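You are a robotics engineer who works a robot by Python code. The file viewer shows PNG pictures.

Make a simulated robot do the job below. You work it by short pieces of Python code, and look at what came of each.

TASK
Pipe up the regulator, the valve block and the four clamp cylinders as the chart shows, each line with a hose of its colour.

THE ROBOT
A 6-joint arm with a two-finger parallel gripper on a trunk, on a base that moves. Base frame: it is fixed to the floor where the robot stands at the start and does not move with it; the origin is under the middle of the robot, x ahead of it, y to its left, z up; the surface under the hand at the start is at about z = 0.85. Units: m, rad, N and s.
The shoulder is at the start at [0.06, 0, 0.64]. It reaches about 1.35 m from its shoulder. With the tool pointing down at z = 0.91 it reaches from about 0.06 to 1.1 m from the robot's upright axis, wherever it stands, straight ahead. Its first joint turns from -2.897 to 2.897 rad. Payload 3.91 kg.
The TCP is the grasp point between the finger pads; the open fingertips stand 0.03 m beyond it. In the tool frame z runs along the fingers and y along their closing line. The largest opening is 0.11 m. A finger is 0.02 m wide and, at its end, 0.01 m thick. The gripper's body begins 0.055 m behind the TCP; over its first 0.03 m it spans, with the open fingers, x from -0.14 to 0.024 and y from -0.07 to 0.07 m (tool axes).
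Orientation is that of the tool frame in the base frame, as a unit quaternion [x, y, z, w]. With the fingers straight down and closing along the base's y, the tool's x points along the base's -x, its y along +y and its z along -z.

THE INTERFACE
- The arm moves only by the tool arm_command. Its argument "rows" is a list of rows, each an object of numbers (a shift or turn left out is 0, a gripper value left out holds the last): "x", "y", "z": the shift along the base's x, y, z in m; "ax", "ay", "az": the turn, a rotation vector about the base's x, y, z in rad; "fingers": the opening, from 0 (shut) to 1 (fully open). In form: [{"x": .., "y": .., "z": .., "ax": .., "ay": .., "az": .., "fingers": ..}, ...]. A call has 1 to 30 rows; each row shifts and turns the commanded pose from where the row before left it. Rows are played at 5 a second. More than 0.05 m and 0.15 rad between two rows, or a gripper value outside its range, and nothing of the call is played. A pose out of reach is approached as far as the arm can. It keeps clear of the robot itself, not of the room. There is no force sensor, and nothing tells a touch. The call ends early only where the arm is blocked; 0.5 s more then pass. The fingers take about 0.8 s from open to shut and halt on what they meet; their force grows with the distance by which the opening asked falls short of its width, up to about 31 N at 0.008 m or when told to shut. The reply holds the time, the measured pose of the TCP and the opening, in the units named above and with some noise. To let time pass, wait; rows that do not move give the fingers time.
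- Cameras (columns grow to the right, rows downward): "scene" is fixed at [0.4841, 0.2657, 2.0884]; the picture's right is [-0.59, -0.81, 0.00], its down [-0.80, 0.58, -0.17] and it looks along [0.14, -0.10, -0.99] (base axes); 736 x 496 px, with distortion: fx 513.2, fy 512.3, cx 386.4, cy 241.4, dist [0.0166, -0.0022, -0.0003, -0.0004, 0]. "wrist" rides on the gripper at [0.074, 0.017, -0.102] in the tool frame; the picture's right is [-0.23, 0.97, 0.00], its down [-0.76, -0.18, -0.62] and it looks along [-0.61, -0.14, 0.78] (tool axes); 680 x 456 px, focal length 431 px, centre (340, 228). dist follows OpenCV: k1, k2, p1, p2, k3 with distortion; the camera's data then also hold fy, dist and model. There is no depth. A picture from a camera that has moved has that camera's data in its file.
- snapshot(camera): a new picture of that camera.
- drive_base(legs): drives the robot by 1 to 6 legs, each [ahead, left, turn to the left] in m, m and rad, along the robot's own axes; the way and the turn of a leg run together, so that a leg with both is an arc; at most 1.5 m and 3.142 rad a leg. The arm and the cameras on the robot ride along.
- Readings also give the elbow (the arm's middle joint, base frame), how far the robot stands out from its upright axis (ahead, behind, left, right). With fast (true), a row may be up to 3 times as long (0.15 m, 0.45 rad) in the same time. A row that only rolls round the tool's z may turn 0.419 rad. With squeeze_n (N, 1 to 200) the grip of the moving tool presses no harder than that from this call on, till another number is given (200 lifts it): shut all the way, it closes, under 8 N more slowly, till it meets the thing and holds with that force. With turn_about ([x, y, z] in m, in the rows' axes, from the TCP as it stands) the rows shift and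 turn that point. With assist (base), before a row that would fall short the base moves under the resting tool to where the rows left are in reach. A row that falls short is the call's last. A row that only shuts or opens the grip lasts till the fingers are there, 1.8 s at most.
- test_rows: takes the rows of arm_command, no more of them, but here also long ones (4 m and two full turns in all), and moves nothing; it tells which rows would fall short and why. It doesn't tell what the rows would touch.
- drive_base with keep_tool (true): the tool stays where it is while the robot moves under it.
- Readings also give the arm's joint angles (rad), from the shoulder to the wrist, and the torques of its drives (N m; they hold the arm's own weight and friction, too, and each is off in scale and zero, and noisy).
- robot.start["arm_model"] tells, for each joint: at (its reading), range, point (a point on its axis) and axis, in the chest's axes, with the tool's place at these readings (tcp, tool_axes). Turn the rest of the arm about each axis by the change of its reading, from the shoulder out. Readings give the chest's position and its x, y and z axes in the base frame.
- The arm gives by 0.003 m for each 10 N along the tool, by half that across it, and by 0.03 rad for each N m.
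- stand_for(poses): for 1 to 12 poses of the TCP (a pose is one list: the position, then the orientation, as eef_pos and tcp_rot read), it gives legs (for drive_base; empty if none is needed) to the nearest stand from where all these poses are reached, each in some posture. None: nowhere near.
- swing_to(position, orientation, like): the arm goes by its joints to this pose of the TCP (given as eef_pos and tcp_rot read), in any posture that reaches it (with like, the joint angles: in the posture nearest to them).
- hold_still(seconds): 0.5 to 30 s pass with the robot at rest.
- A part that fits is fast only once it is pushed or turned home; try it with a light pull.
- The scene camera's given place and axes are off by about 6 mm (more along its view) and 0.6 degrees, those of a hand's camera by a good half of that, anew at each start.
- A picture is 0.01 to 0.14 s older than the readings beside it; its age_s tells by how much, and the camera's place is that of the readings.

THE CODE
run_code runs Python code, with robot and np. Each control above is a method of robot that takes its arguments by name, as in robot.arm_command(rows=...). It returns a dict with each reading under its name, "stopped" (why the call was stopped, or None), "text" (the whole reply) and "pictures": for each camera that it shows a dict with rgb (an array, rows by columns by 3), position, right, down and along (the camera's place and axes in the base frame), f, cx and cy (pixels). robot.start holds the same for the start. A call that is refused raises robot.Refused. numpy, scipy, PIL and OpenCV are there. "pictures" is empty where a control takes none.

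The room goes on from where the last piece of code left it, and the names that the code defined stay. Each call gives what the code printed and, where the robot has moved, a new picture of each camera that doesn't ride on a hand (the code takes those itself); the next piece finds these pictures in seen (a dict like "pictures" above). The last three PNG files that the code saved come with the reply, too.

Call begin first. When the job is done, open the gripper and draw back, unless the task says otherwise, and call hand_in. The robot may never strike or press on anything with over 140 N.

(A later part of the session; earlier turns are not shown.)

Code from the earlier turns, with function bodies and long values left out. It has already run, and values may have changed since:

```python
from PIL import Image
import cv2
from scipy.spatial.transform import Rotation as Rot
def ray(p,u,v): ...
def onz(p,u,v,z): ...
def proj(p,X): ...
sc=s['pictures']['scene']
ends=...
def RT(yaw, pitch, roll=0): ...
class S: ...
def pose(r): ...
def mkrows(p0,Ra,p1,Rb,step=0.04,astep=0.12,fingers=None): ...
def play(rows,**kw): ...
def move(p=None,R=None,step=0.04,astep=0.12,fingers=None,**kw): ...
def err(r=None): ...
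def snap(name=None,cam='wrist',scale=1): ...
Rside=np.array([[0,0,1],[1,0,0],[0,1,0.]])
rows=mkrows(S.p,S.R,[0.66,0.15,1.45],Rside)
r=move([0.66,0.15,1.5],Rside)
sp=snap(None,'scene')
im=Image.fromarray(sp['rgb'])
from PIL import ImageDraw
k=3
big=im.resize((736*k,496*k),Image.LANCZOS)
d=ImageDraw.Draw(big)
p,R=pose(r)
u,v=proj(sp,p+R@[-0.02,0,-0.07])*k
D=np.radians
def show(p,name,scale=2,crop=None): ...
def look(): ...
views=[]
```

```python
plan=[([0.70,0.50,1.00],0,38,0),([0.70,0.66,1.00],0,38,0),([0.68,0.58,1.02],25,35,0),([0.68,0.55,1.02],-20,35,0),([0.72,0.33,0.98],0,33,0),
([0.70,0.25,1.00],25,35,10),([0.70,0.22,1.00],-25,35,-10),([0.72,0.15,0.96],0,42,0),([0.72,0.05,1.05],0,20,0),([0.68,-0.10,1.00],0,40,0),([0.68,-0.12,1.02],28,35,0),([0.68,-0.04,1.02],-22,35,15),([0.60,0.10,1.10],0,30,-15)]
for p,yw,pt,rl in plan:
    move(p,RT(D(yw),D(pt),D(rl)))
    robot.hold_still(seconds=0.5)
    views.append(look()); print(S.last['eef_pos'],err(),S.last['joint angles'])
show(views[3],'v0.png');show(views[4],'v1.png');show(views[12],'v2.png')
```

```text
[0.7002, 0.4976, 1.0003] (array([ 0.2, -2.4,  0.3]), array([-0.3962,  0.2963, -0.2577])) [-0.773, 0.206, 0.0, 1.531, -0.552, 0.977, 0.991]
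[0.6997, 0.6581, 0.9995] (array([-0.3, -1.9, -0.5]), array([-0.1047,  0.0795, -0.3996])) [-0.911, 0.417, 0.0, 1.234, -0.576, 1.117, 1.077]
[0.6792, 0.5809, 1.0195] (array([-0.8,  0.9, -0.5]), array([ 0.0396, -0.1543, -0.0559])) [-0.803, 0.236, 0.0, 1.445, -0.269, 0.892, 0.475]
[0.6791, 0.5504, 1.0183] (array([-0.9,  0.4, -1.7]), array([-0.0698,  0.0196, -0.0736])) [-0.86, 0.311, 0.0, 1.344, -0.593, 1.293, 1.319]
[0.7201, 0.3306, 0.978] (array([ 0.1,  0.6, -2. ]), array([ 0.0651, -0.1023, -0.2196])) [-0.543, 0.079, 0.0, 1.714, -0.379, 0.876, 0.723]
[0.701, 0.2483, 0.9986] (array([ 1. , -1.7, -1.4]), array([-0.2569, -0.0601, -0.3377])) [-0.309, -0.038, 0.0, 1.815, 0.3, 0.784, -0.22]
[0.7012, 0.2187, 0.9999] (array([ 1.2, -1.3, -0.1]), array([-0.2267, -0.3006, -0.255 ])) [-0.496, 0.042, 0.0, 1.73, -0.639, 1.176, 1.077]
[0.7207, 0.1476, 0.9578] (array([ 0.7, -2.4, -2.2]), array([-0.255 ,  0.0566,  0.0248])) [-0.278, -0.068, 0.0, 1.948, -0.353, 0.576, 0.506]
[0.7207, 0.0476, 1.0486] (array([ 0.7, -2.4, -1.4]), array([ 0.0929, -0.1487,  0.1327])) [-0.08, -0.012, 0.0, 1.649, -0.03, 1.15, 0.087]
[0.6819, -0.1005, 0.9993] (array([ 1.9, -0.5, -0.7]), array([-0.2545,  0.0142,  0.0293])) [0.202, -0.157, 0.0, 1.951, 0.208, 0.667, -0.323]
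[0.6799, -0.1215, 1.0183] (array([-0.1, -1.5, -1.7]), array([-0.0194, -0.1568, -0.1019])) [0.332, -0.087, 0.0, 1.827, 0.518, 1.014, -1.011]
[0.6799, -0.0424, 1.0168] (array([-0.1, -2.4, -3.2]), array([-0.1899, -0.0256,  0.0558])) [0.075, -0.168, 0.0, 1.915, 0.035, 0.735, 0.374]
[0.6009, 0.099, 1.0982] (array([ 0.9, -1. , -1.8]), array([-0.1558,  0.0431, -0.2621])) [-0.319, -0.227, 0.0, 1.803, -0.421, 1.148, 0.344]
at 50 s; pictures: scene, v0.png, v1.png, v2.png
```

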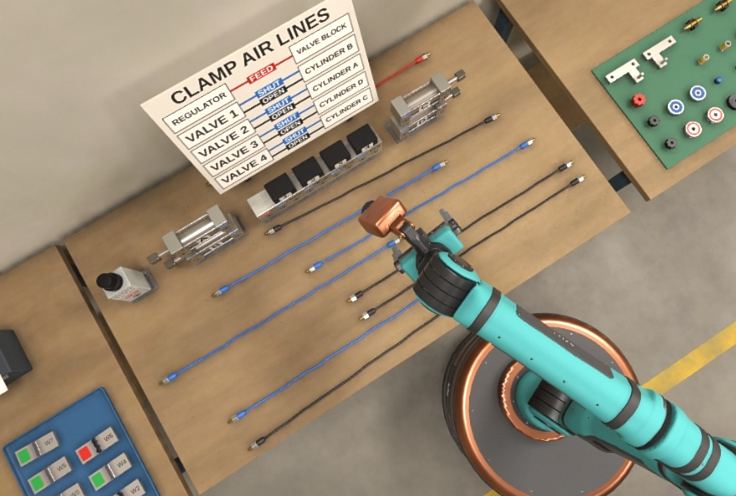

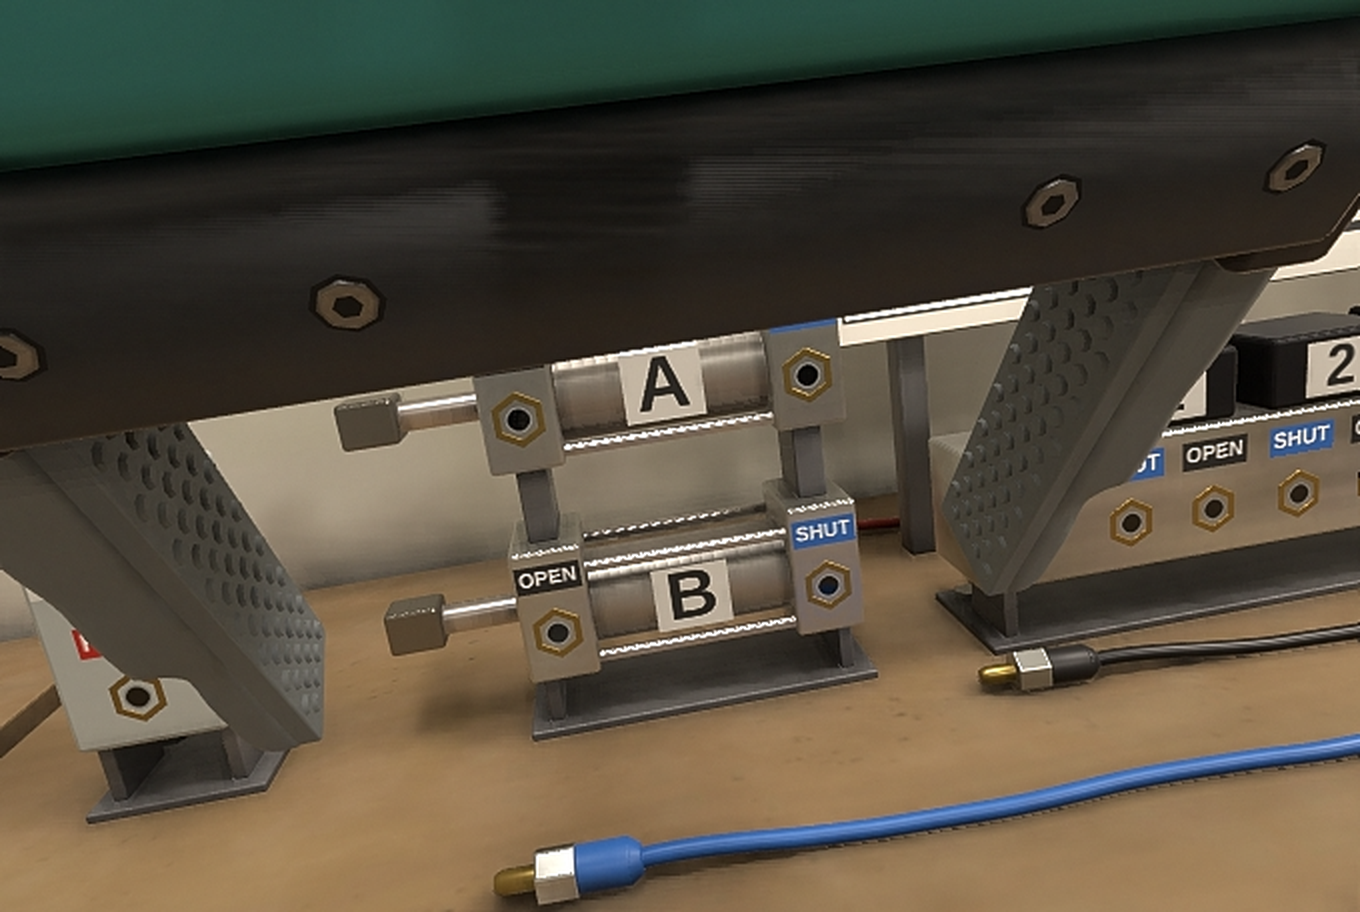

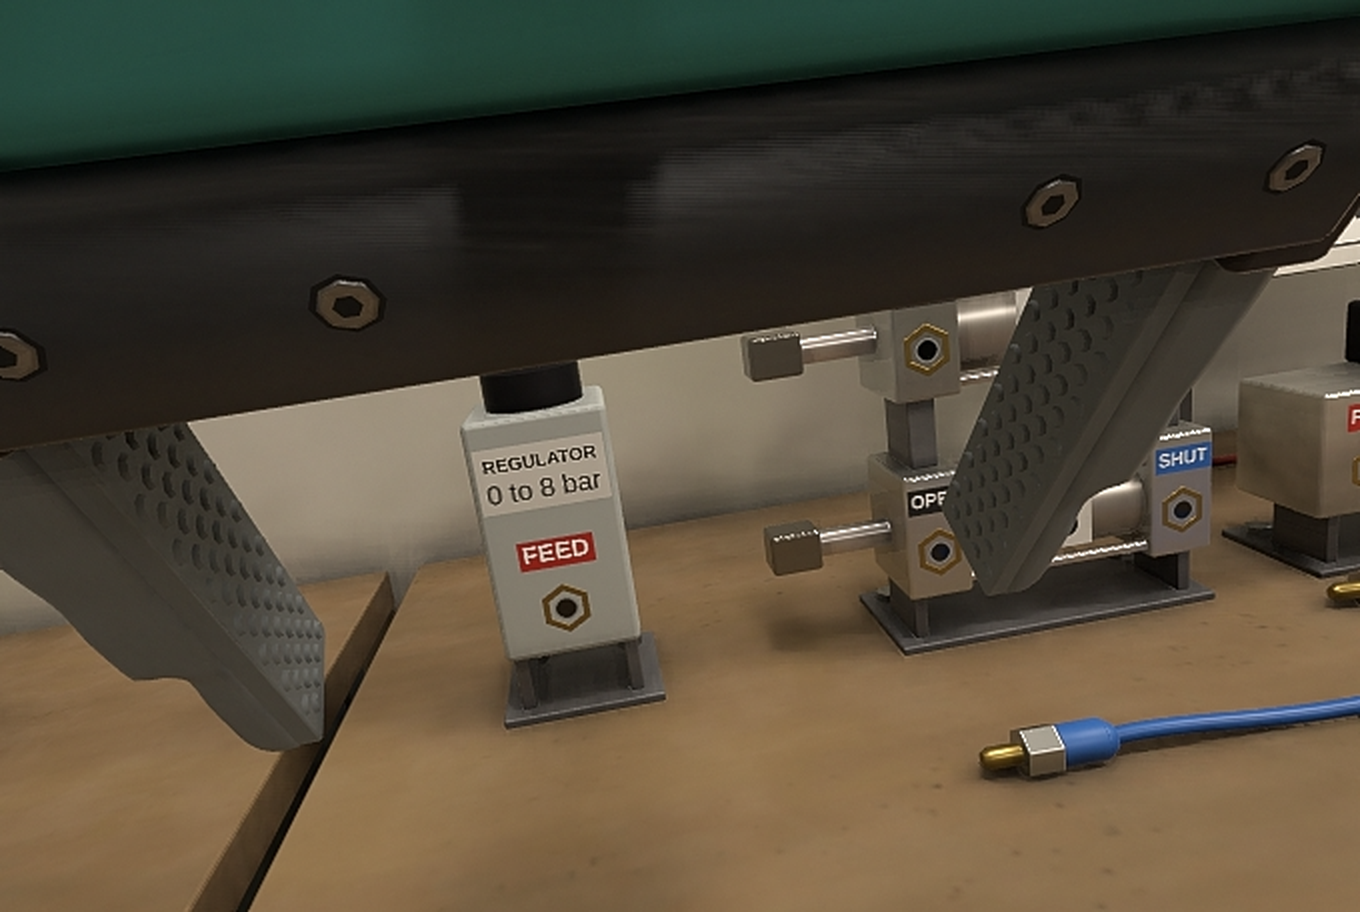

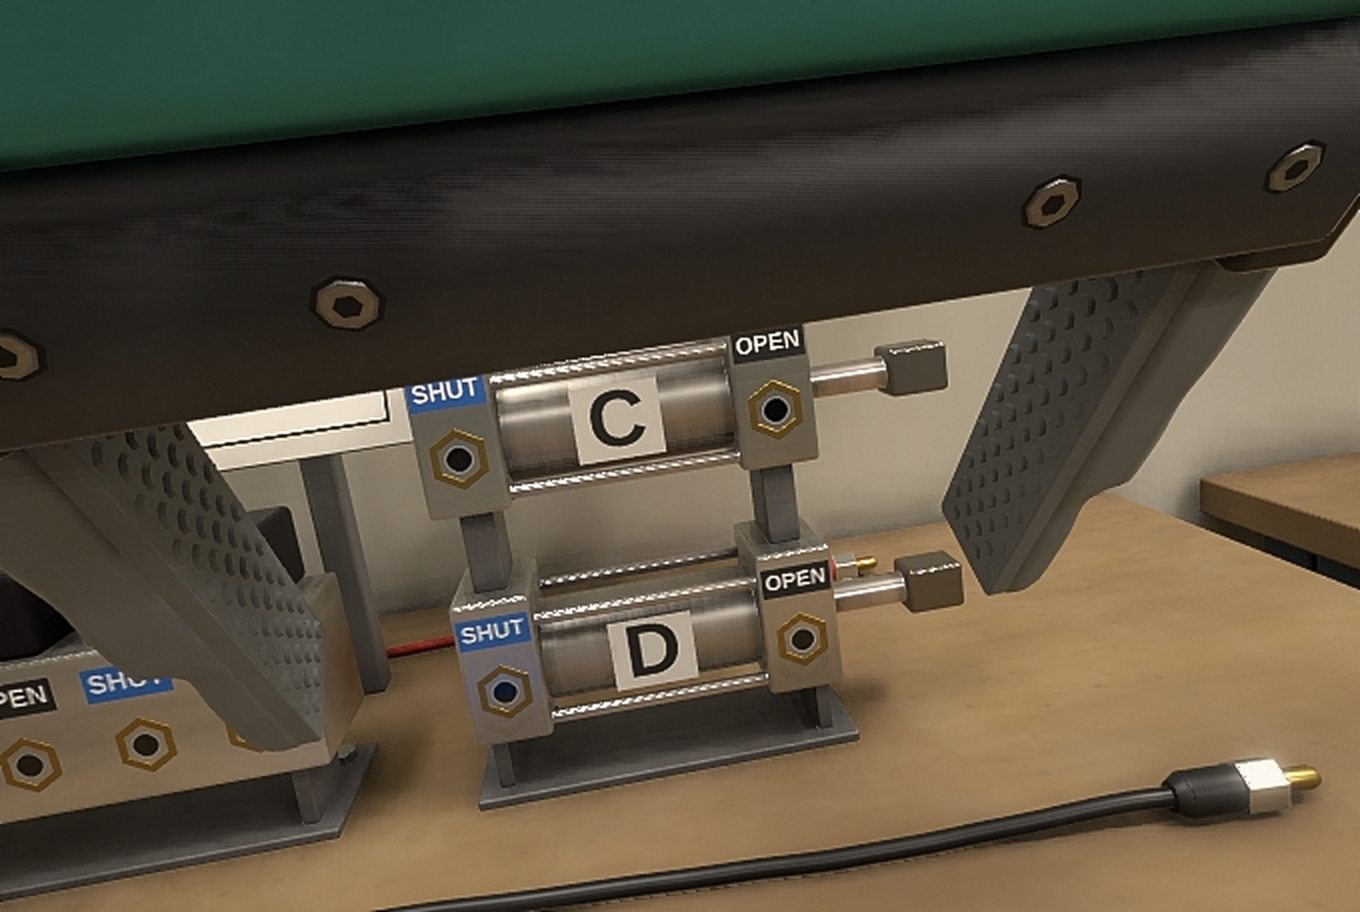

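```python
from scipy.optimize import least_squares
from scipy import ndimage as ndi
def uv(U,V,scale=2): return 679-((U+0.5)/scale-0.5), 455-((V+0.5)/scale-0.5)
def tri(rs):
    A=np.zeros((3,3));b=np.zeros(3)
    for o,d in rs:
        M=np.eye(3)-np.outer(d,d);A+=M;b+=M@o
    return np.linalg.solve(A,b)
man={'DS':[(0,644,683),(1,1116,583),(12,505,691)],'CS':[(0,611,471),(12,459,459)],'DO':[(0,917,636),(12,803,638)],'V4O':[(0,412,714),(1,915,609),(2,1339,516)],
'F':[(1,153,739),(2,673,628)],'BS':[(2,460,673),(3,828,585),(4,1182,510)],'AS':[(2,416,476),(3,807,374)],'BO':[(2,186,719),(3,558,633),(4,940,551)],'REG':[(3,137,696),(4,566,608)],'AO':[(3,519,419),(4,927,349)],'CO':[(0,908,426),(12,775,410)]}
P0={k:tri([ray(views[i],*uv(U,V)) for i,U,V in v]) for k,v in man.items()}
for k,v in P0.items(): print(k,v)
n=np.array([np.cos(-0.062),np.sin(-0.062),0])
def onplane(p,u,v,X0,n):
    o,d=ray(p,u,v); return o+d*((X0-o)@n)/(d@n)
for k,(i,U,V) in {'V1S':(2,767,612),'V1O':(2,851,598),'V2S':(2,938,583),'V2O':(1,549,671),'V3S':(1,646,655),'V3O':(1,735,639),'V4S':(1,828,624)}.items():
    P0[k]=onplane(views[i],*uv(U,V),P0['F'],n); print(k,P0[k])
# camera in tool frame, as given
for v in views[:4]:
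    p,R=v['tcp']; print(R.T@(v['position']-p), R.T@v['right'],R.T@v['down'],R.T@v['along'])
print(views[0]['position'].tolist(),views[0]['right'].tolist(),views[0]['f'])
```

```text
DS [ 0.8511 -0.0535  0.8912]
CS [ 0.8493 -0.0538  0.977 ]
DO [ 0.8416 -0.1612  0.8914]
V4O [0.8588 0.0328 0.8942]
F [0.8775 0.3311 0.8971]
BS [0.8847 0.4186 0.8925]
AS [0.8822 0.4181 0.9779]
BO [0.8915 0.5258 0.8935]
REG [0.9017 0.6803 0.8986]
AO [0.8939 0.5247 0.9778]
CO [ 0.8414 -0.1614  0.9764]
V1S [0.8751 0.2915 0.896 ]
V1O [0.8729 0.2555 0.8956]
V2S [0.8705 0.2175 0.8954]
V2O [0.8683 0.1814 0.8966]
V3S [0.8659 0.143  0.896 ]
V3O [0.8636 0.1069 0.896 ]
V4S [0.8613 0.0687 0.8953]
[ 0.0747  0.0164 -0.101 ] [-0.228   0.9736  0.0023] [-0.7619 -0.177  -0.623 ] [-0.6062 -0.1437  0.7822]
[ 0.0751  0.0167 -0.1026] [-0.2283  0.9736 -0.003 ] [-0.762  -0.1806 -0.6219] [-0.6059 -0.1397  0.7832]
[ 0.074   0.0182 -0.1021] [-0.2279  0.9737 -0.0008] [-0.7621 -0.1788 -0.6223] [-0.6061 -0.1412  0.7827]
[ 0.0756  0.0181 -0.1008] [-0.2319  0.9728 -0.0058] [-0.7578 -0.1844 -0.6257] [-0.6098 -0.1407  0.78  ]
[0.5608, -0.0338, 1.0685] [0.1894, 0.9739, 0.1249] 431.1
at 50 s; pictures: none, as the robot has not moved
```

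```python
def rectify(p,X0,n,half=0.014,res=0.0001):
    ey=np.cross([0,0,1],n); ez=np.array([0,0,1.])
    g=np.arange(-half,half+res/2,res)
    A,B=np.meshgrid(g,g)
    X=X0-A[...,None]*ey-B[...,None]*ez
    q=proj(p,X).astype(np.float32)
    return cv2.remap(p['rgb'],q[...,0],q[...,1],cv2.INTER_CUBIC),q,X
def findport(p,X0,n,half=0.013,res=0.0002):
    if (X0-p['position'])@p['along']<0.05: return None
    u,v=proj(p,X0)
    if not(10<u<670 and 10<v<446): return None
    im,q,X=rectify(p,X0,n,half,res)
    g=im.astype(np.float32)[...,:2].mean(-1)
    k=int(round(0.0052/res)); yy,xx=np.mgrid[-k:k+1,-k:k+1]; rr=np.hypot(xx,yy)*res
    T=ndi.gaussian_filter((rr>0.0036).astype(np.float32),0.0004/res); M=(rr<0.0051).astype(np.float32)
    c=cv2.matchTemplate(g,T,cv2.TM_CCOEFF_NORMED,mask=M); c[~np.isfinite(c)]=0
    j,i=np.unravel_index(np.argmax(c),c.shape)
    if not(0<j<c.shape[0]-1 and 0<i<c.shape[1]-1): return None
    di=0.5*(c[j,i-1]-c[j,i+1])/(c[j,i-1]-2*c[j,i]+c[j,i+1]); dj=0.5*(c[j-1,i]-c[j+1,i])/(c[j-1,i]-2*c[j,i]+c[j+1,i])
    Xc=np.array([ndi.map_coordinates(X[...,a],[[j+k+dj],[i+k+di]],order=1)[0] for a in range(3)])
    return proj(p,Xc),float(c[j,i]),Xc
obs=[];tiles=[]
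for i,v in enumerate(views):
    for k,X in P0.items():
        f=findport(v,X,n)
        if f and f[1]>0.8:
            obs.append((i,k,f[0],f[1])); tiles.append(rectify(v,f[2],n,0.012,0.00025)[0])
print(len(obs),np.sort([o[3] for o in obs]))
def sheet(tiles,cols):
    h,w=tiles[0].shape[:2]; rows=(len(tiles)+cols-1)//cols
    out=np.zeros((rows*h,cols*w,3),np.uint8)
    for i,t in enumerate(tiles): out[i//cols*h:(i//cols+1)*h,i%cols*w:(i%cols+1)*w]=t
    return Image.fromarray(out)
sheet(tiles,14).save('a.png')
```

```text
120 [0.8009 0.8262 0.8465 0.8483 0.8487 0.849  0.8509 0.8526 0.8526 0.8528 0.8541 0.8582 0.8633 0.8637 0.869  0.8704 0.8709 0.8722 0.8729 0.8739 0.8748 0.8752
 0.8765 0.877  0.8806 0.8827 0.8831 0.8842 0.8846 0.8858 0.8862 0.8868 0.8894 0.8896 0.8911 0.8911 0.8912 0.8964 0.8974 0.8978 0.8986 0.8992 0.9    0.9001
 0.9002 0.9003 0.9005 0.902  0.9027 0.903  0.9032 0.9035 0.9036 0.9052 0.9052 0.9059 0.9059 0.9084 0.9091 0.9094 0.9096 0.91   0.9102 0.9102 0.9103 0.9106
 0.9107 0.9108 0.9129 0.9133 0.9136 0.9144 0.9145 0.9145 0.9152 0.9156 0.916  0.9177 0.9184 0.9185 0.9188 0.9191 0.9199 0.9222 0.9233 0.9235 0.9251 0.9256
 0.9258 0.9263 0.9269 0.9277 0.9285 0.9298 0.9305 0.9307 0.9312 0.9332 0.9341 0.9342 0.9343 0.936  0.938  0.938  0.9383 0.9387 0.939  0.9392 0.9408 0.944
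 0.9457 0.9495 0.9544 0.9546 0.9575 0.9583 0.961  0.9615 0.9671 0.9699]
at 50 s; pictures: a.png
```

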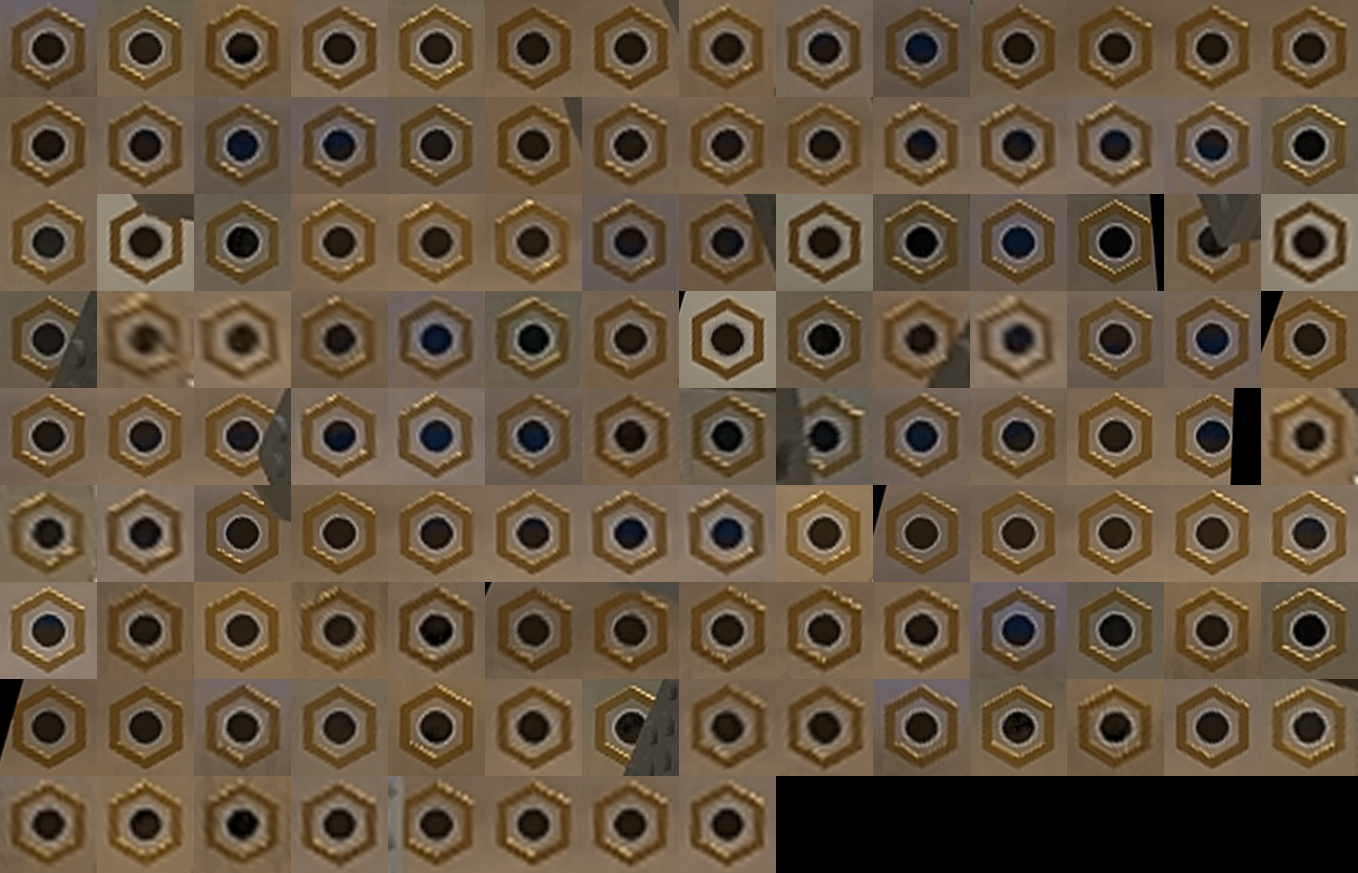

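```python
names=list(P0)
cmds=[(np.array([0.68,y,1.03]),RT(0,D(35))) for y in (-0.05,0.15,0.35)]+[(np.array(p),RT(D(yw),D(pt),D(rl))) for p,yw,pt,rl in plan]
def orth(M):
    U,_,Vt=np.linalg.svd(M); return U@Vt
def camof(v): return np.array(v['position']),orth(np.stack([v['right'],v['down'],v['along']],1))
tc=np.mean([v['tcp'][1].T@(v['position']-v['tcp'][0]) for v in views],0)
Rc=orth(np.mean([v['tcp'][1].T@camof(v)[1] for v in views],0))
print(tc,Rc)
def tool_from_cam(v):
    c,C=camof(v); R=C@Rc.T; return c-R@tc,R
good=[o for o in obs if o[3]>0.84 and np.linalg.norm(P0[o[1]]-views[o[0]]['position'])<0.55]
def BA(poses,free=0):
    def res(x):
        t=tc+x[:3];C=Rc@Rot.from_rotvec(x[3:6]).as_matrix();f=431.1+x[6];P=x[7:7+54].reshape(-1,3)
        out=[]
        for i,k,q,_ in good:
            p,R=poses[i]
            if free:
                e=x[61+6*i:67+6*i]; p=p+e[:3];R=Rot.from_rotvec(e[3:]).as_matrix()@R
            Y=C.T@(R.T@(P[names.index(k)]-p)-t)
            out+=[340+f*Y[0]/Y[2]-q[0],228+f*Y[1]/Y[2]-q[1]]
        out.append(x[6]*3)
        if free: out+=list((x[61:].reshape(-1,6)/np.array([.0007]*3+[.003]*3)*0.15).ravel())
        return np.array(out)
    x0=np.r_[np.zeros(7),np.array([P0[k] for k in names]).ravel(),np.zeros(6*len(poses) if free else 0)]
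    o=least_squares(res,x0,x_scale=0.001,loss='soft_l1',f_scale=0.5)
    return o.x,res(o.x)[:2*len(good)]
for nm,poses in (('cam',[tool_from_cam(v) for v in views]),('eef',[v['tcp'] for v in views]),('cmd',cmds)):
    x,r_=BA(poses); print(nm,'rms',r_.std(),x[:3]*1000,np.degrees(x[3:6]),x[6])
    x,r_=BA(poses,1); print(nm,'free rms',r_.std(),x[:3]*1000,np.degrees(x[3:6]),x[6], (x[61:].reshape(-1,6)).std(0)*1000)
    if nm=='cam':
        xb=x
        for k,P in zip(names,x[7:61].reshape(-1,3)): print(k,P)
```

```text
[ 0.0747  0.0168 -0.1018] [[-0.2278 -0.7618 -0.6065]
 [ 0.9737 -0.1785 -0.1415]
 [-0.0004 -0.6228  0.7824]]
cam rms 0.7130116165222882 [-4.0533 -1.2464 -1.4946] [-0.3858 -0.5531 -0.1687] 0.029032736922561773
cam free rms 0.024768259614336645 [-4.7091 -2.6907 -1.2523] [-0.1884 -0.4111 -0.1464] 0.0007843797785841003 [0.406  0.4158 0.4503 0.9227 0.978  0.6857]
DS [ 0.8522 -0.0583  0.8966]
CS [ 0.8521 -0.0583  0.9816]
DO [ 0.8441 -0.1661  0.8964]
V4O [0.8587 0.0275 0.9006]
F [0.8812 0.3246 0.9008]
BS [0.8879 0.4122 0.8969]
AS [0.8877 0.4122 0.9818]
BO [0.8961 0.5198 0.8969]
REG [0.9076 0.6752 0.9011]
AO [0.8961 0.5198 0.9818]
CO [ 0.8443 -0.1662  0.9814]
V1S [0.8782 0.2847 0.9008]
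V1O [0.8755 0.2489 0.9008]
V2S [0.8726 0.211  0.9007]
V2O [0.8699 0.1751 0.9007]
V3S [0.867  0.1372 0.9007]
V3O [0.8643 0.1013 0.9006]
V4S [0.8614 0.0634 0.9006]
eef rms 1.01474144044693 [-2.3507 -1.4199  2.3093] [-0.3447 -0.2918 -0.1458] 0.00551368073499845
eef free rms 0.028245036990481014 [-3.0752 -1.5944  1.2196] [-0.3124 -0.3359 -0.1602] 0.00014419746616412942 [0.4559 0.6639 0.5099 1.9559 1.2751 1.1164]
cmd rms 0.8276505852200177 [-5.3855 -2.9835 -1.8166] [-0.0372 -0.4852 -0.2585] 0.00036491901626420467
cmd free rms 0.028081943214554355 [-4.6977 -1.1368 -0.1535] [-0.334  -0.5883 -0.3037] 5.6768975201610155e-05 [0.3621 0.4386 0.3409 2.2304 1.2246 2.004 ]
at 50 s; pictures: none, as the robot has not moved
```

```python
PORT={k:P.copy() for k,P in zip(names,xb[7:61].reshape(-1,3))}
tcB=tc+xb[:3]; RcB=Rc@Rot.from_rotvec(xb[3:6]).as_matrix()
Pm=np.array(list(PORT.values())); u_,s_,vt=np.linalg.svd(Pm-Pm.mean(0)); n=vt[2]*np.sign(vt[2,0]); print(n,s_,np.degrees(np.arctan2(n[1],n[0])))
def grip(f,**kw):
    r=play([{'fingers':float(f)}],**kw); return r
move([0.62,-0.18,1.0],RT(D(-70),D(5)))
fv=[]
for f in (1,0.6,0.3,0.13,0.0):
    r=grip(f); robot.hold_still(seconds=0.5); v=look(); v['w']=r['grip_width']; fv.append(v); print(f,r['grip_width'])
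show(fv[0],'v0.png');show(fv[2],'v1.png');show(fv[4],'v2.png')
```

```text
[ 0.9972 -0.0754 -0.0004] [1.0077 0.1448 0.0003] -4.326224051903707
1 0.11
0.6 0.0667
0.3 0.0335
0.13 0.0144
0.0 0.0001
at 59 s; pictures: scene, v0.png, v1.png, v2.png
```

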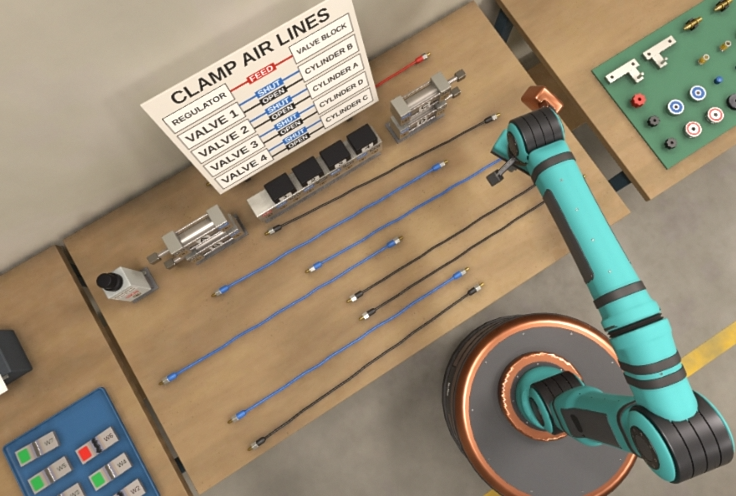

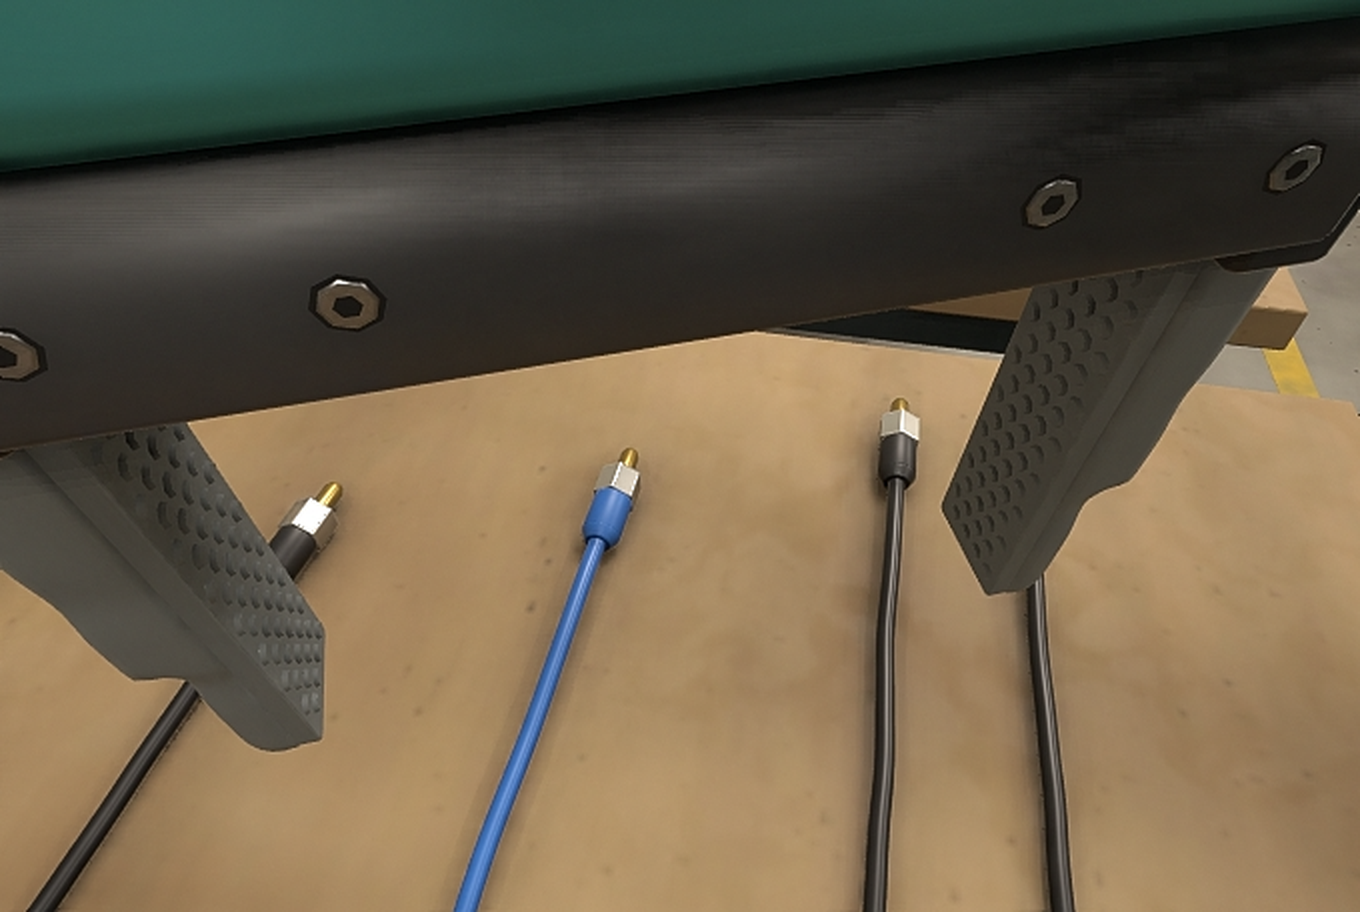

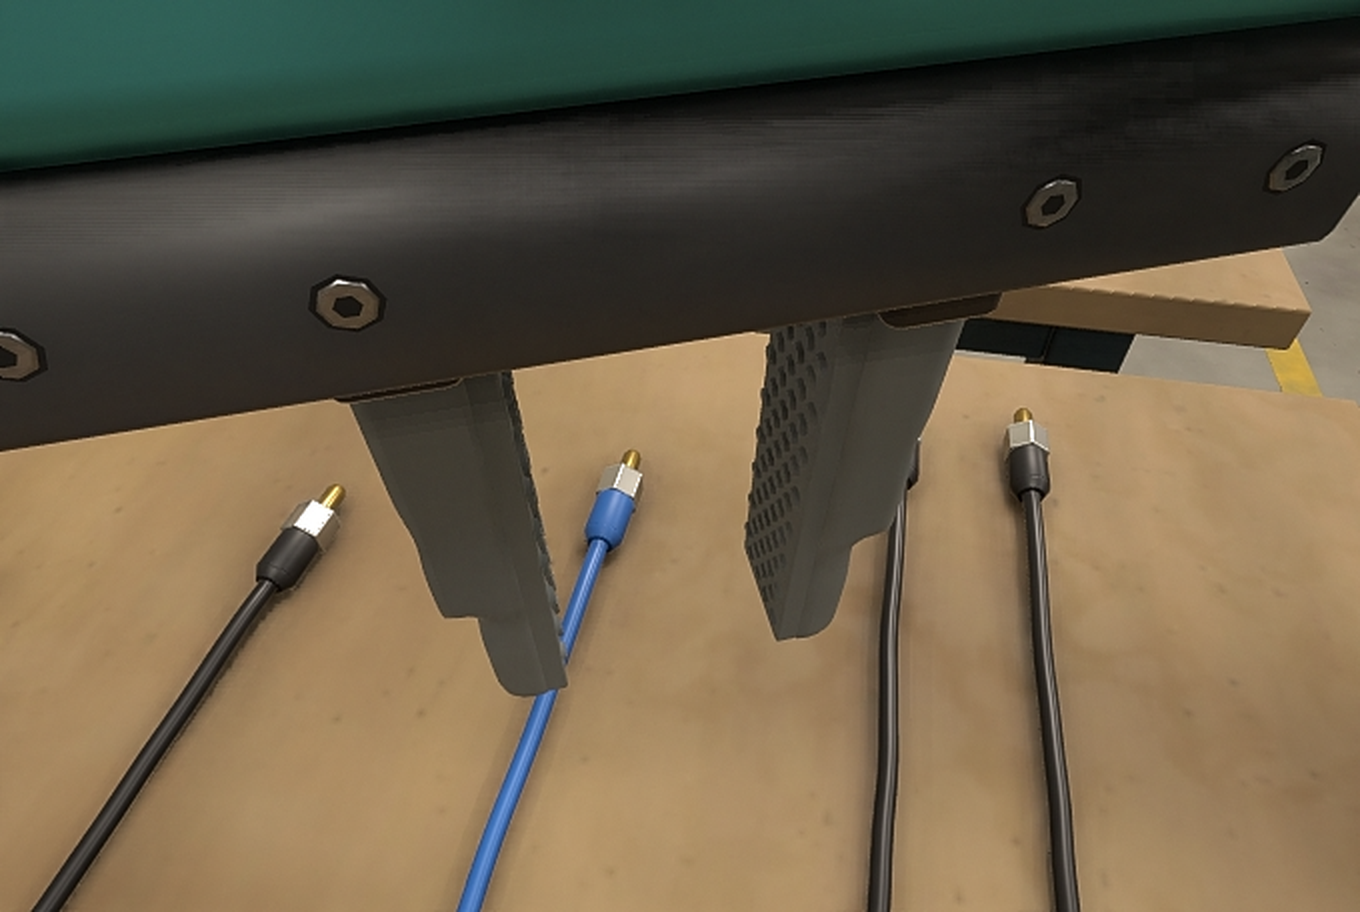

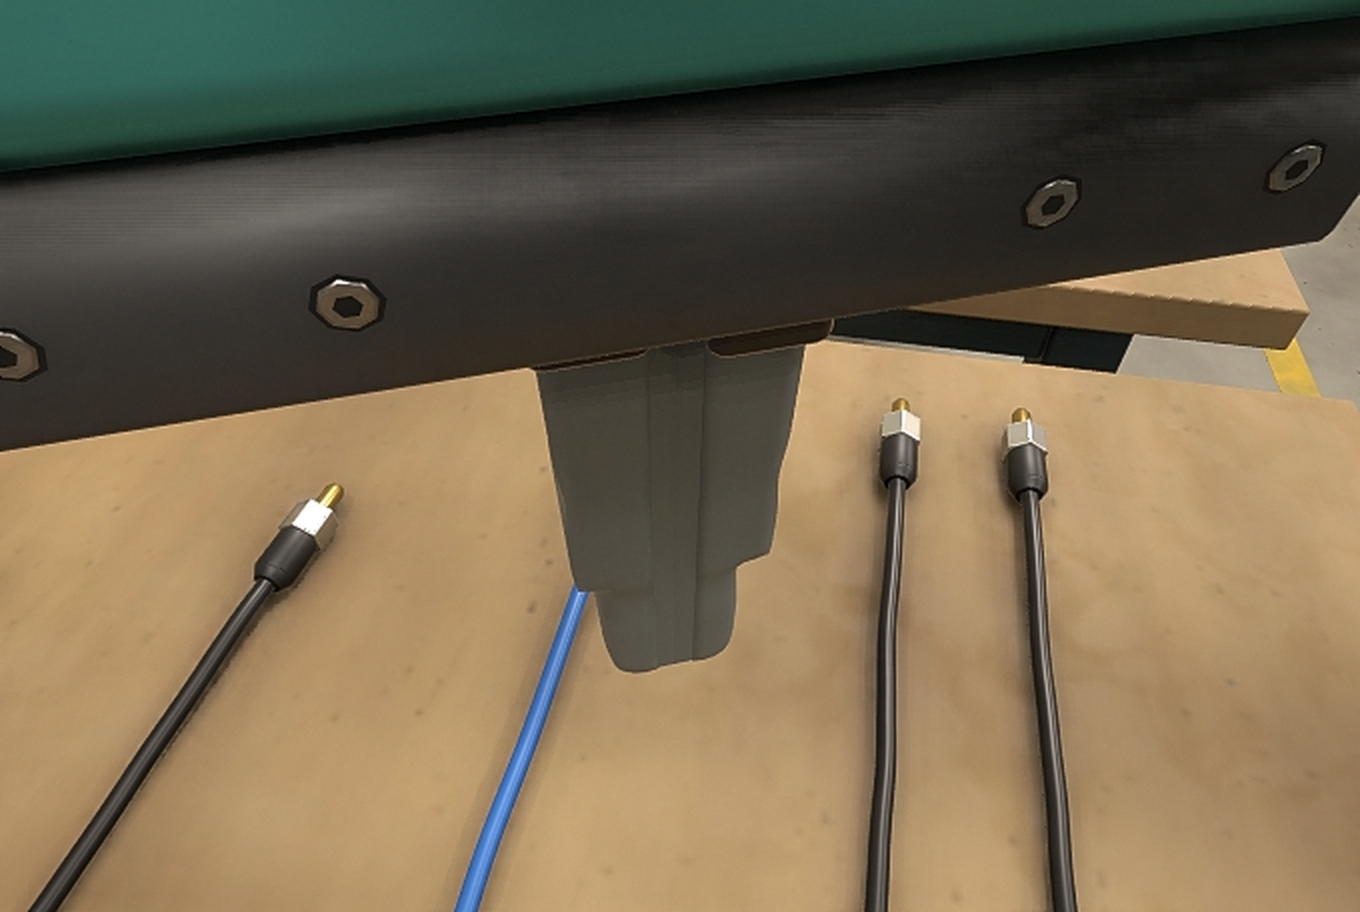

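```python
def camray(u,v):
    d=np.array([(u-340)/431.1,(v-228)/431.1,1]); return d/np.linalg.norm(d)
fo=[(0.11,1,1,321,740),(0.11,1,-1,325,630),(0.11,-1,1,986,594),(0.11,-1,-1,943,509),(0.0335,1,1,567,686),(0.0335,-1,1,777,640),(0.0335,-1,-1,744,546)]
def res(x):
    out=[]
    for w,sy,sx,U,V in fo:
        Y=RcB.T@(np.array([sx*x[3],sy*(w/2+x[4]),0.03])-x[:3]); q=uv(U,V)
        out+=[340+431.1*Y[0]/Y[2]-q[0],228+431.1*Y[1]/Y[2]-q[1]]
    return np.array(out)
o=least_squares(res,np.r_[tcB,0.01,0],x_scale=0.001); print(o.x*1000,res(o.x),tcB*1000)
# refined cameras of the survey
def setcam(v,p,R):
    C=R@RcB; w=dict(v); w.update(position=p+R@tcB,right=C[:,0],down=C[:,1],along=C[:,2]); w['tool']=(p,R); return w
rv=[]
for i,v in enumerate(views):
    p,R=tool_from_cam(v); e=xb[61+6*i:67+6*i]
    rv.append(setcam(v,p+e[:3],Rot.from_rotvec(e[3:]).as_matrix()@R))
    print(i,(rv[-1]['tool'][0]-cmds[i][0])*1000,np.degrees(Rot.from_matrix(rv[-1]['tool'][1]@cmds[i][1].T).as_rotvec()))
def ortho(p,X0,ex,ey,hx,hy,res):
    A,B=np.meshgrid(np.arange(-hx,hx+res/2,res),np.arange(-hy,hy+res/2,res))
    X=np.array(X0)+A[...,None]*np.array(ex)-B[...,None]*np.array(ey)
    q=proj(p,X).astype(np.float32)
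    return cv2.remap(p['rgb'],q[...,0],q[...,1],cv2.INTER_CUBIC)
t=tri([ray(rv[1],*uv(52,893)),ray(rv[2],*uv(600,766)),ray(rv[3],*uv(978,675))]);print('k1 left tip',t)
t2=tri([ray(rv[3],*uv(494,883)),ray(rv[4],*uv(980,760))]);print('b1 left tip',t2)
print('plate corner',tri([ray(rv[0],*uv(615,787)),ray(rv[12],*uv(481,810)),ray(rv[1],*uv(1072,685))]),tri([ray(rv[3],*uv(535,741)),ray(rv[4],*uv(904,655)),ray(rv[2],*uv(179,817))]))
print('cyl C top front',onplane(rv[0],*uv(600,380),PORT['CS'],n),onplane(rv[0],*uv(905,336),PORT['CS'],n))
show(rv[7],'v0.png');show(rv[10],'v1.png');show(rv[15],'v2.png')
```

```text
[  69.6459   14.3634 -101.8365    9.4773    0.8827] [-0.2964  0.4334  0.5059 -0.3207 -0.4425 -0.3281  0.7093  0.6642 -0.1222  0.1067  0.2453 -0.171  -0.5504 -0.3965] [  70.011    14.1013 -103.0652]
0 [-0.0535 -0.755  -1.5147] [-0.2639  0.0592 -0.0847]
1 [ 0.9949 -1.5554 -1.0597] [-0.3126  0.0877 -0.1066]
2 [ 0.2437 -0.245  -2.1499] [-0.3422  0.0731 -0.1113]
3 [ 0.8185 -1.0993 -0.7675] [-0.0676  0.0405 -0.2826]
4 [ 0.4302 -0.3171 -0.7741] [-0.0994  0.1035 -0.4182]
5 [-0.0583 -0.548  -0.6507] [-0.0182 -0.0971 -0.0335]
6 [ 0.3532 -0.6533 -1.3918] [-0.179   0.1667  0.0793]
7 [ 0.5192 -0.4088 -1.5527] [-0.0267 -0.0077 -0.3133]
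8 [-0.3337 -1.0467 -0.544 ] [-0.3036  0.1166 -0.3077]
9 [ 0.6098 -2.2718 -1.0655] [-0.2506 -0.2774 -0.1209]
10 [ 0.8977 -2.3385 -0.9074] [-0.3488  0.0649 -0.1094]
11 [ 0.7445 -1.6721 -2.1671] [ 0.0296 -0.1452  0.0536]
12 [ 1.1891 -1.0288 -1.825 ] [-0.2425 -0.1029 -0.0085]
13 [-0.4397 -2.0243 -1.9333] [ 0.0396 -0.1354 -0.1503]
14 [ 0.0722 -1.9205 -1.8547] [-0.2979 -0.0274  0.0663]
15 [ 0.0486 -2.1883 -1.6193] [-0.0942 -0.0469 -0.1156]
k1 left tip [0.8622 0.3638 0.8583]
b1 left tip [0.815  0.5504 0.8574]
plate corner [ 0.8559 -0.0413  0.8512] [0.9015 0.5367 0.8506]
cyl C top front [ 0.8521 -0.0591  1.0148] [ 0.844  -0.1663  1.0147]
at 59 s; pictures: v0.png, v1.png, v2.png
```

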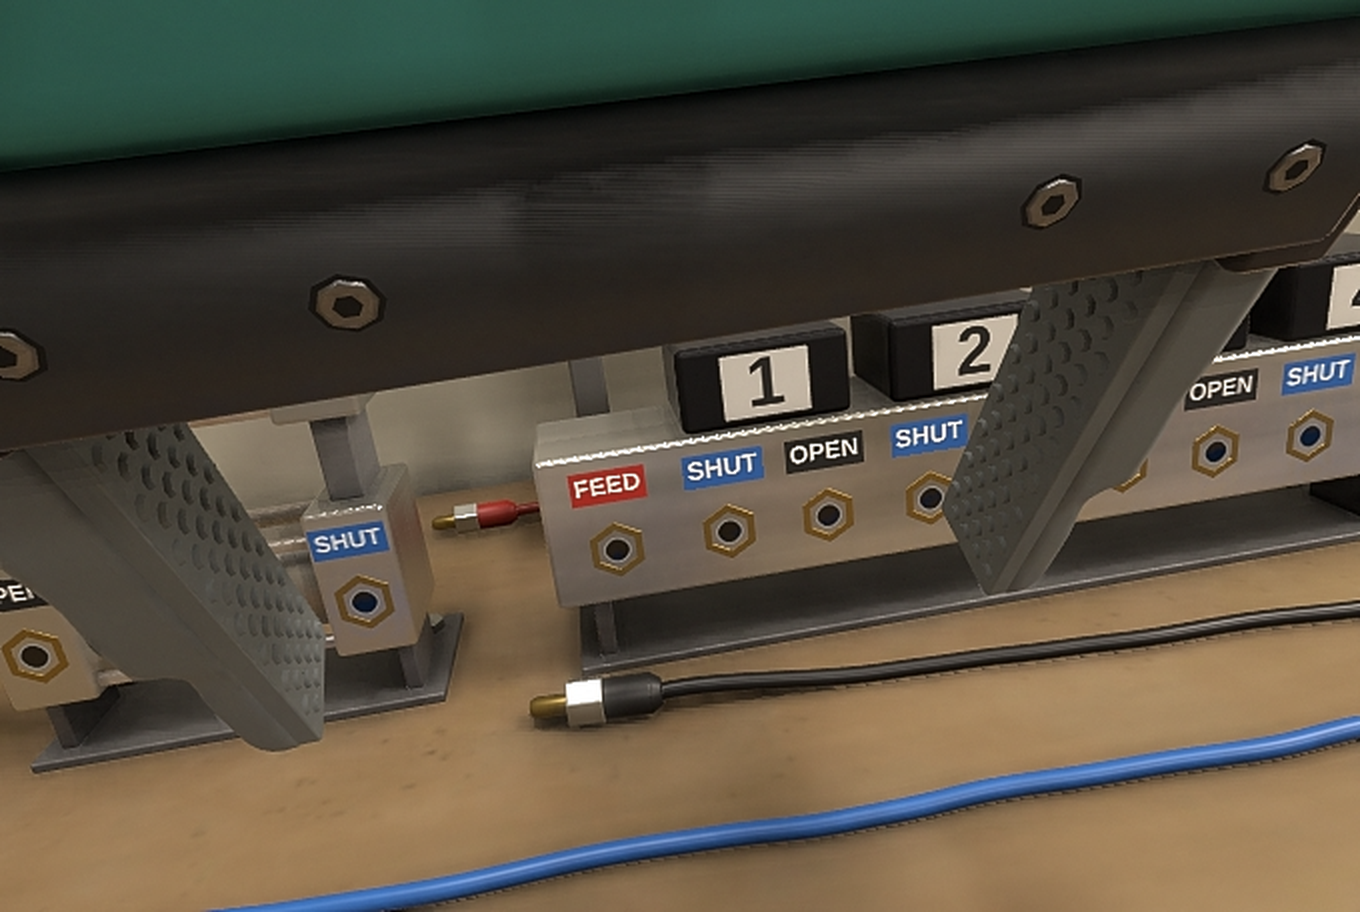

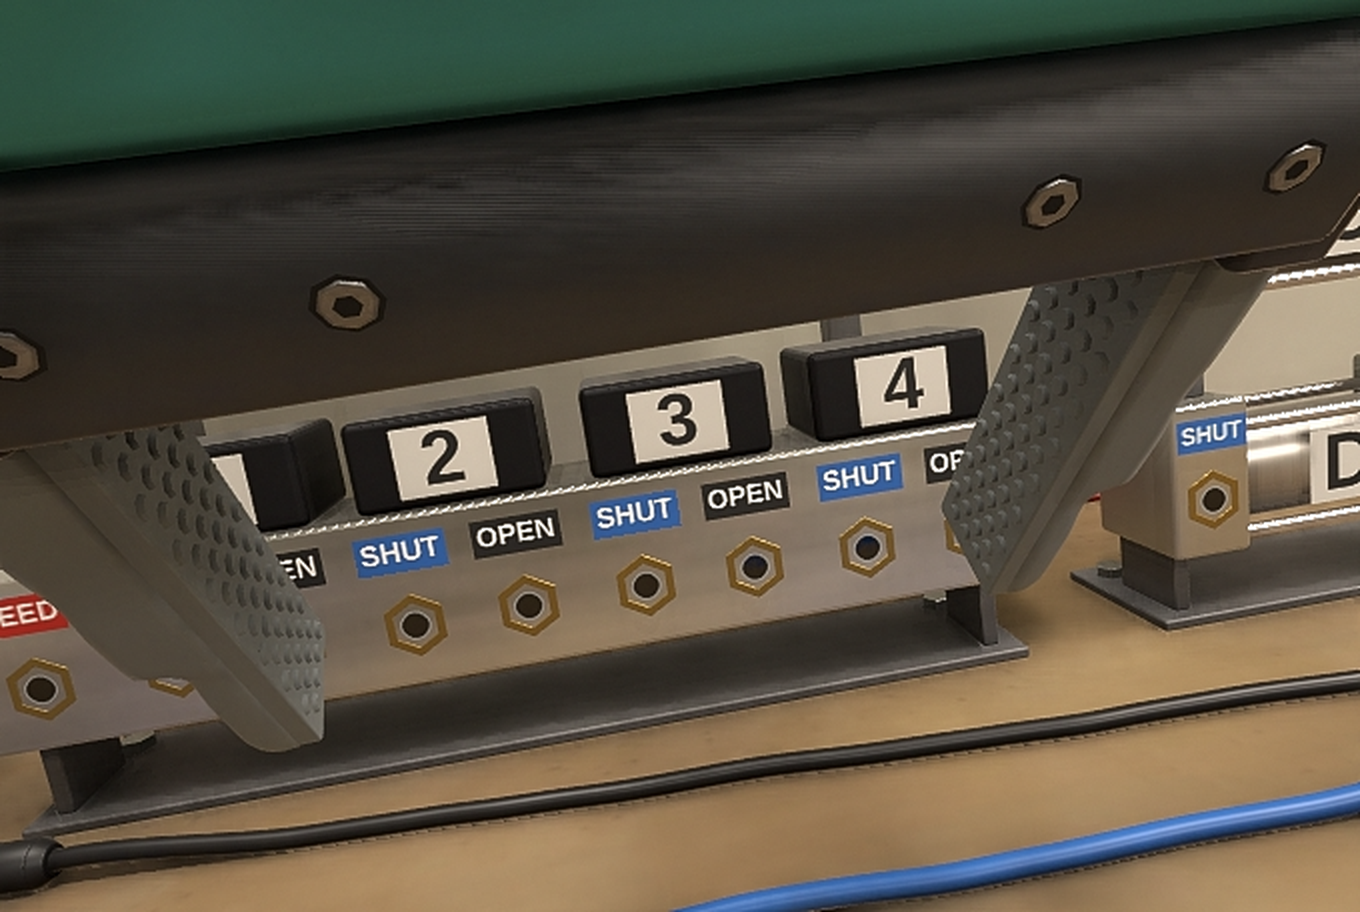

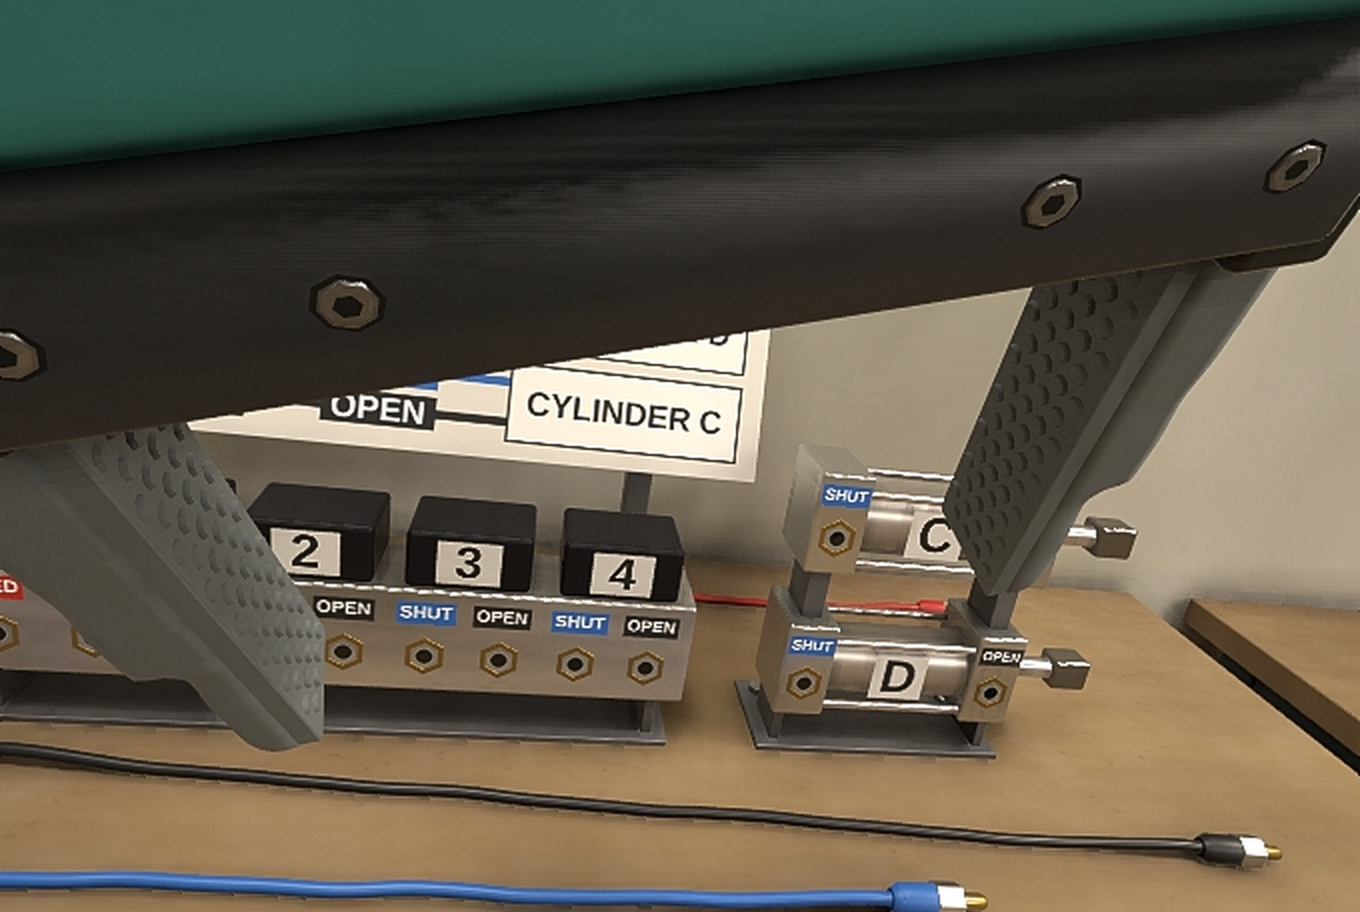

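```python
def sideview(p,tip,ax,L=0.06,res=0.0001):
    ax=np.array(ax,float);ax/=np.linalg.norm(ax); c=tip-ax*0.02
    d=c-p['position']; e=np.cross(d,ax); e/=np.linalg.norm(e)
    im=ortho(p,tip-ax*0.025,-ax,e,0.035,0.014,res); im=Image.fromarray(im); dr=ImageDraw.Draw(im)
    for k in range(-10,61,5):
        X=(k+10)*0.001/res; dr.line((X,0,X,14 if k%10 else 24),fill='white'); dr.text((X+2,10),str(k),fill='white')
    for k in range(-10,11,5):
        Y=(14+k)*0.001/res; dr.line((0,Y,15,Y),fill='white')
    return np.array(im)
ra=tri([ray(rv[7],*uv(662,690)),ray(rv[2],*uv(712,750)),ray(rv[3],*uv(1098,658))]); rb=tri([ray(rv[3],*uv(643,857)),ray(rv[4],*uv(1119,735))])
print(ra,np.linalg.norm(ra-t),rb,np.linalg.norm(rb-t2))
sheet([sideview(rv[7],t,t-ra,res=0.00006),sideview(rv[3],t2,t2-rb,res=0.00006)],1).save('a.png')
cR=tri([ray(rv[0],*uv(546,435)),ray(rv[1],*uv(971,365)),ray(rv[15],*uv(754,482)),ray(rv[2],*uv(1338,302))]);print('chart bottom right',cR)
cL=onplane(rv[2],*uv(504,424),cR,n);print('chart bottom left',cL)
pts=[(t,(532,468)),(t2,(424,592)),(cR,(758,203)),(cL,(443,389)),(np.array([0.8559,-0.0413,0.8512]),(796,285))]
pts.append((onz(rv[15],*uv(1283,853),0.858),(1000,230))); pts.append((onz(rv[15],*uv(989,903),0.858),(895,324)))
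f0=setcam(fv[2],*tool_from_cam(fv[2]))
for (U,V),q in (((633,452),(1070,279)),((1022,409),(1171,354))): pts.append((onz(f0,*uv(U,V),0.858),q))
pts.append((onz(rv[4],*uv(665,700),0.851),(316,574)))
def sccam(x,base):
    C=Rot.from_rotvec(x[3:]).as_matrix()@camof(base)[1]; w=dict(base); w.update(position=np.array(base['position'])+x[:3],right=C[:,0],down=C[:,1],along=C[:,2]); return w
def res(x):
    w=sccam(x,sc); return np.r_[np.concatenate([proj(w,X)-((np.array(q)+0.5)/2-0.5) for X,q in pts]),x[:3]/0.006*0.5,x[3:]/0.01*0.5]
o=least_squares(res,np.zeros(6),x_scale=0.001); xsc=o.x; print(o.x,res(o.x)); SC=sccam(xsc,sc)
for k,(a,b) in ends.items():
    A=onz(SC,a[0]/2-.25,a[1]/2-.25,0.858);B=onz(SC,b[0]/2-.25,b[1]/2-.25,0.858); print(k,A,B,np.linalg.norm(A-B))
for nm,(u,v) in {'tabNL':(398,988),'tabFL':(130,483),'tabFR':(945,3),'tabNR':(1260,427)}.items(): print(nm,onz(SC,u/2,v/2,0.85))
print('chart top left',onplane(SC,281/2,209/2,cR,n))
```

```text
[0.8528 0.3192 0.8601] 0.0456577617108683 [0.8063 0.5053 0.8603] 0.0460578932511728
chart bottom right [ 0.93   -0.0386  0.9789]
chart bottom left [0.9616 0.3797 0.9788]
[ 0.0087  0.0027  0.0118 -0.0053 -0.0023 -0.0073] [-1.4799  0.6398 -0.7294 -0.5773  0.2122 -0.3669 -0.1924 -0.6633 -0.1626  2.1455  0.3305  0.1089  0.6791 -0.4492  0.0769  0.0995 -0.0035 -1.0191  1.1746
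  0.1054  0.7283  0.2216  0.981  -0.2647 -0.1158 -0.3637]
k1 [0.8615 0.36   0.858 ] [ 0.7617 -0.2985  0.858 ] 0.6660298925010408
b1 [0.8126 0.5496 0.858 ] [ 0.7422 -0.1129  0.858 ] 0.6662304313031411
b2 [0.7247 0.3358 0.858 ] [ 0.6567 -0.3285  0.858 ] 0.6677702984056354
b3 [0.7127 0.7581 0.858 ] [0.6526 0.0951 0.858 ] 0.6657126014985576
k2 [0.6084 0.297  0.858 ] [ 0.5502 -0.3713  0.858 ] 0.6708226705454061
k3 [0.5574 0.2983 0.858 ] [ 0.5043 -0.3669  0.858 ] 0.6673896875477628
b4 [0.5476 0.6769 0.858 ] [0.4956 0.0105 0.858 ] 0.6684817089439005
k4 [0.4702 0.6734 0.858 ] [0.4458 0.0049 0.858 ] 0.6689281368579589
red [1.0535 0.407  0.858 ] [ 1.0043 -0.2593  0.858 ] 0.6680743449244668
tabNL [0.456  0.8184 0.85  ]
tabFL [1.1398 0.7657 0.85  ]
tabFR [ 1.0597 -0.4456  0.85  ]
tabNR [ 0.3652 -0.3983  0.85  ]
chart top left [0.96   0.3564 1.4082]
at 59 s; pictures: a.png
```

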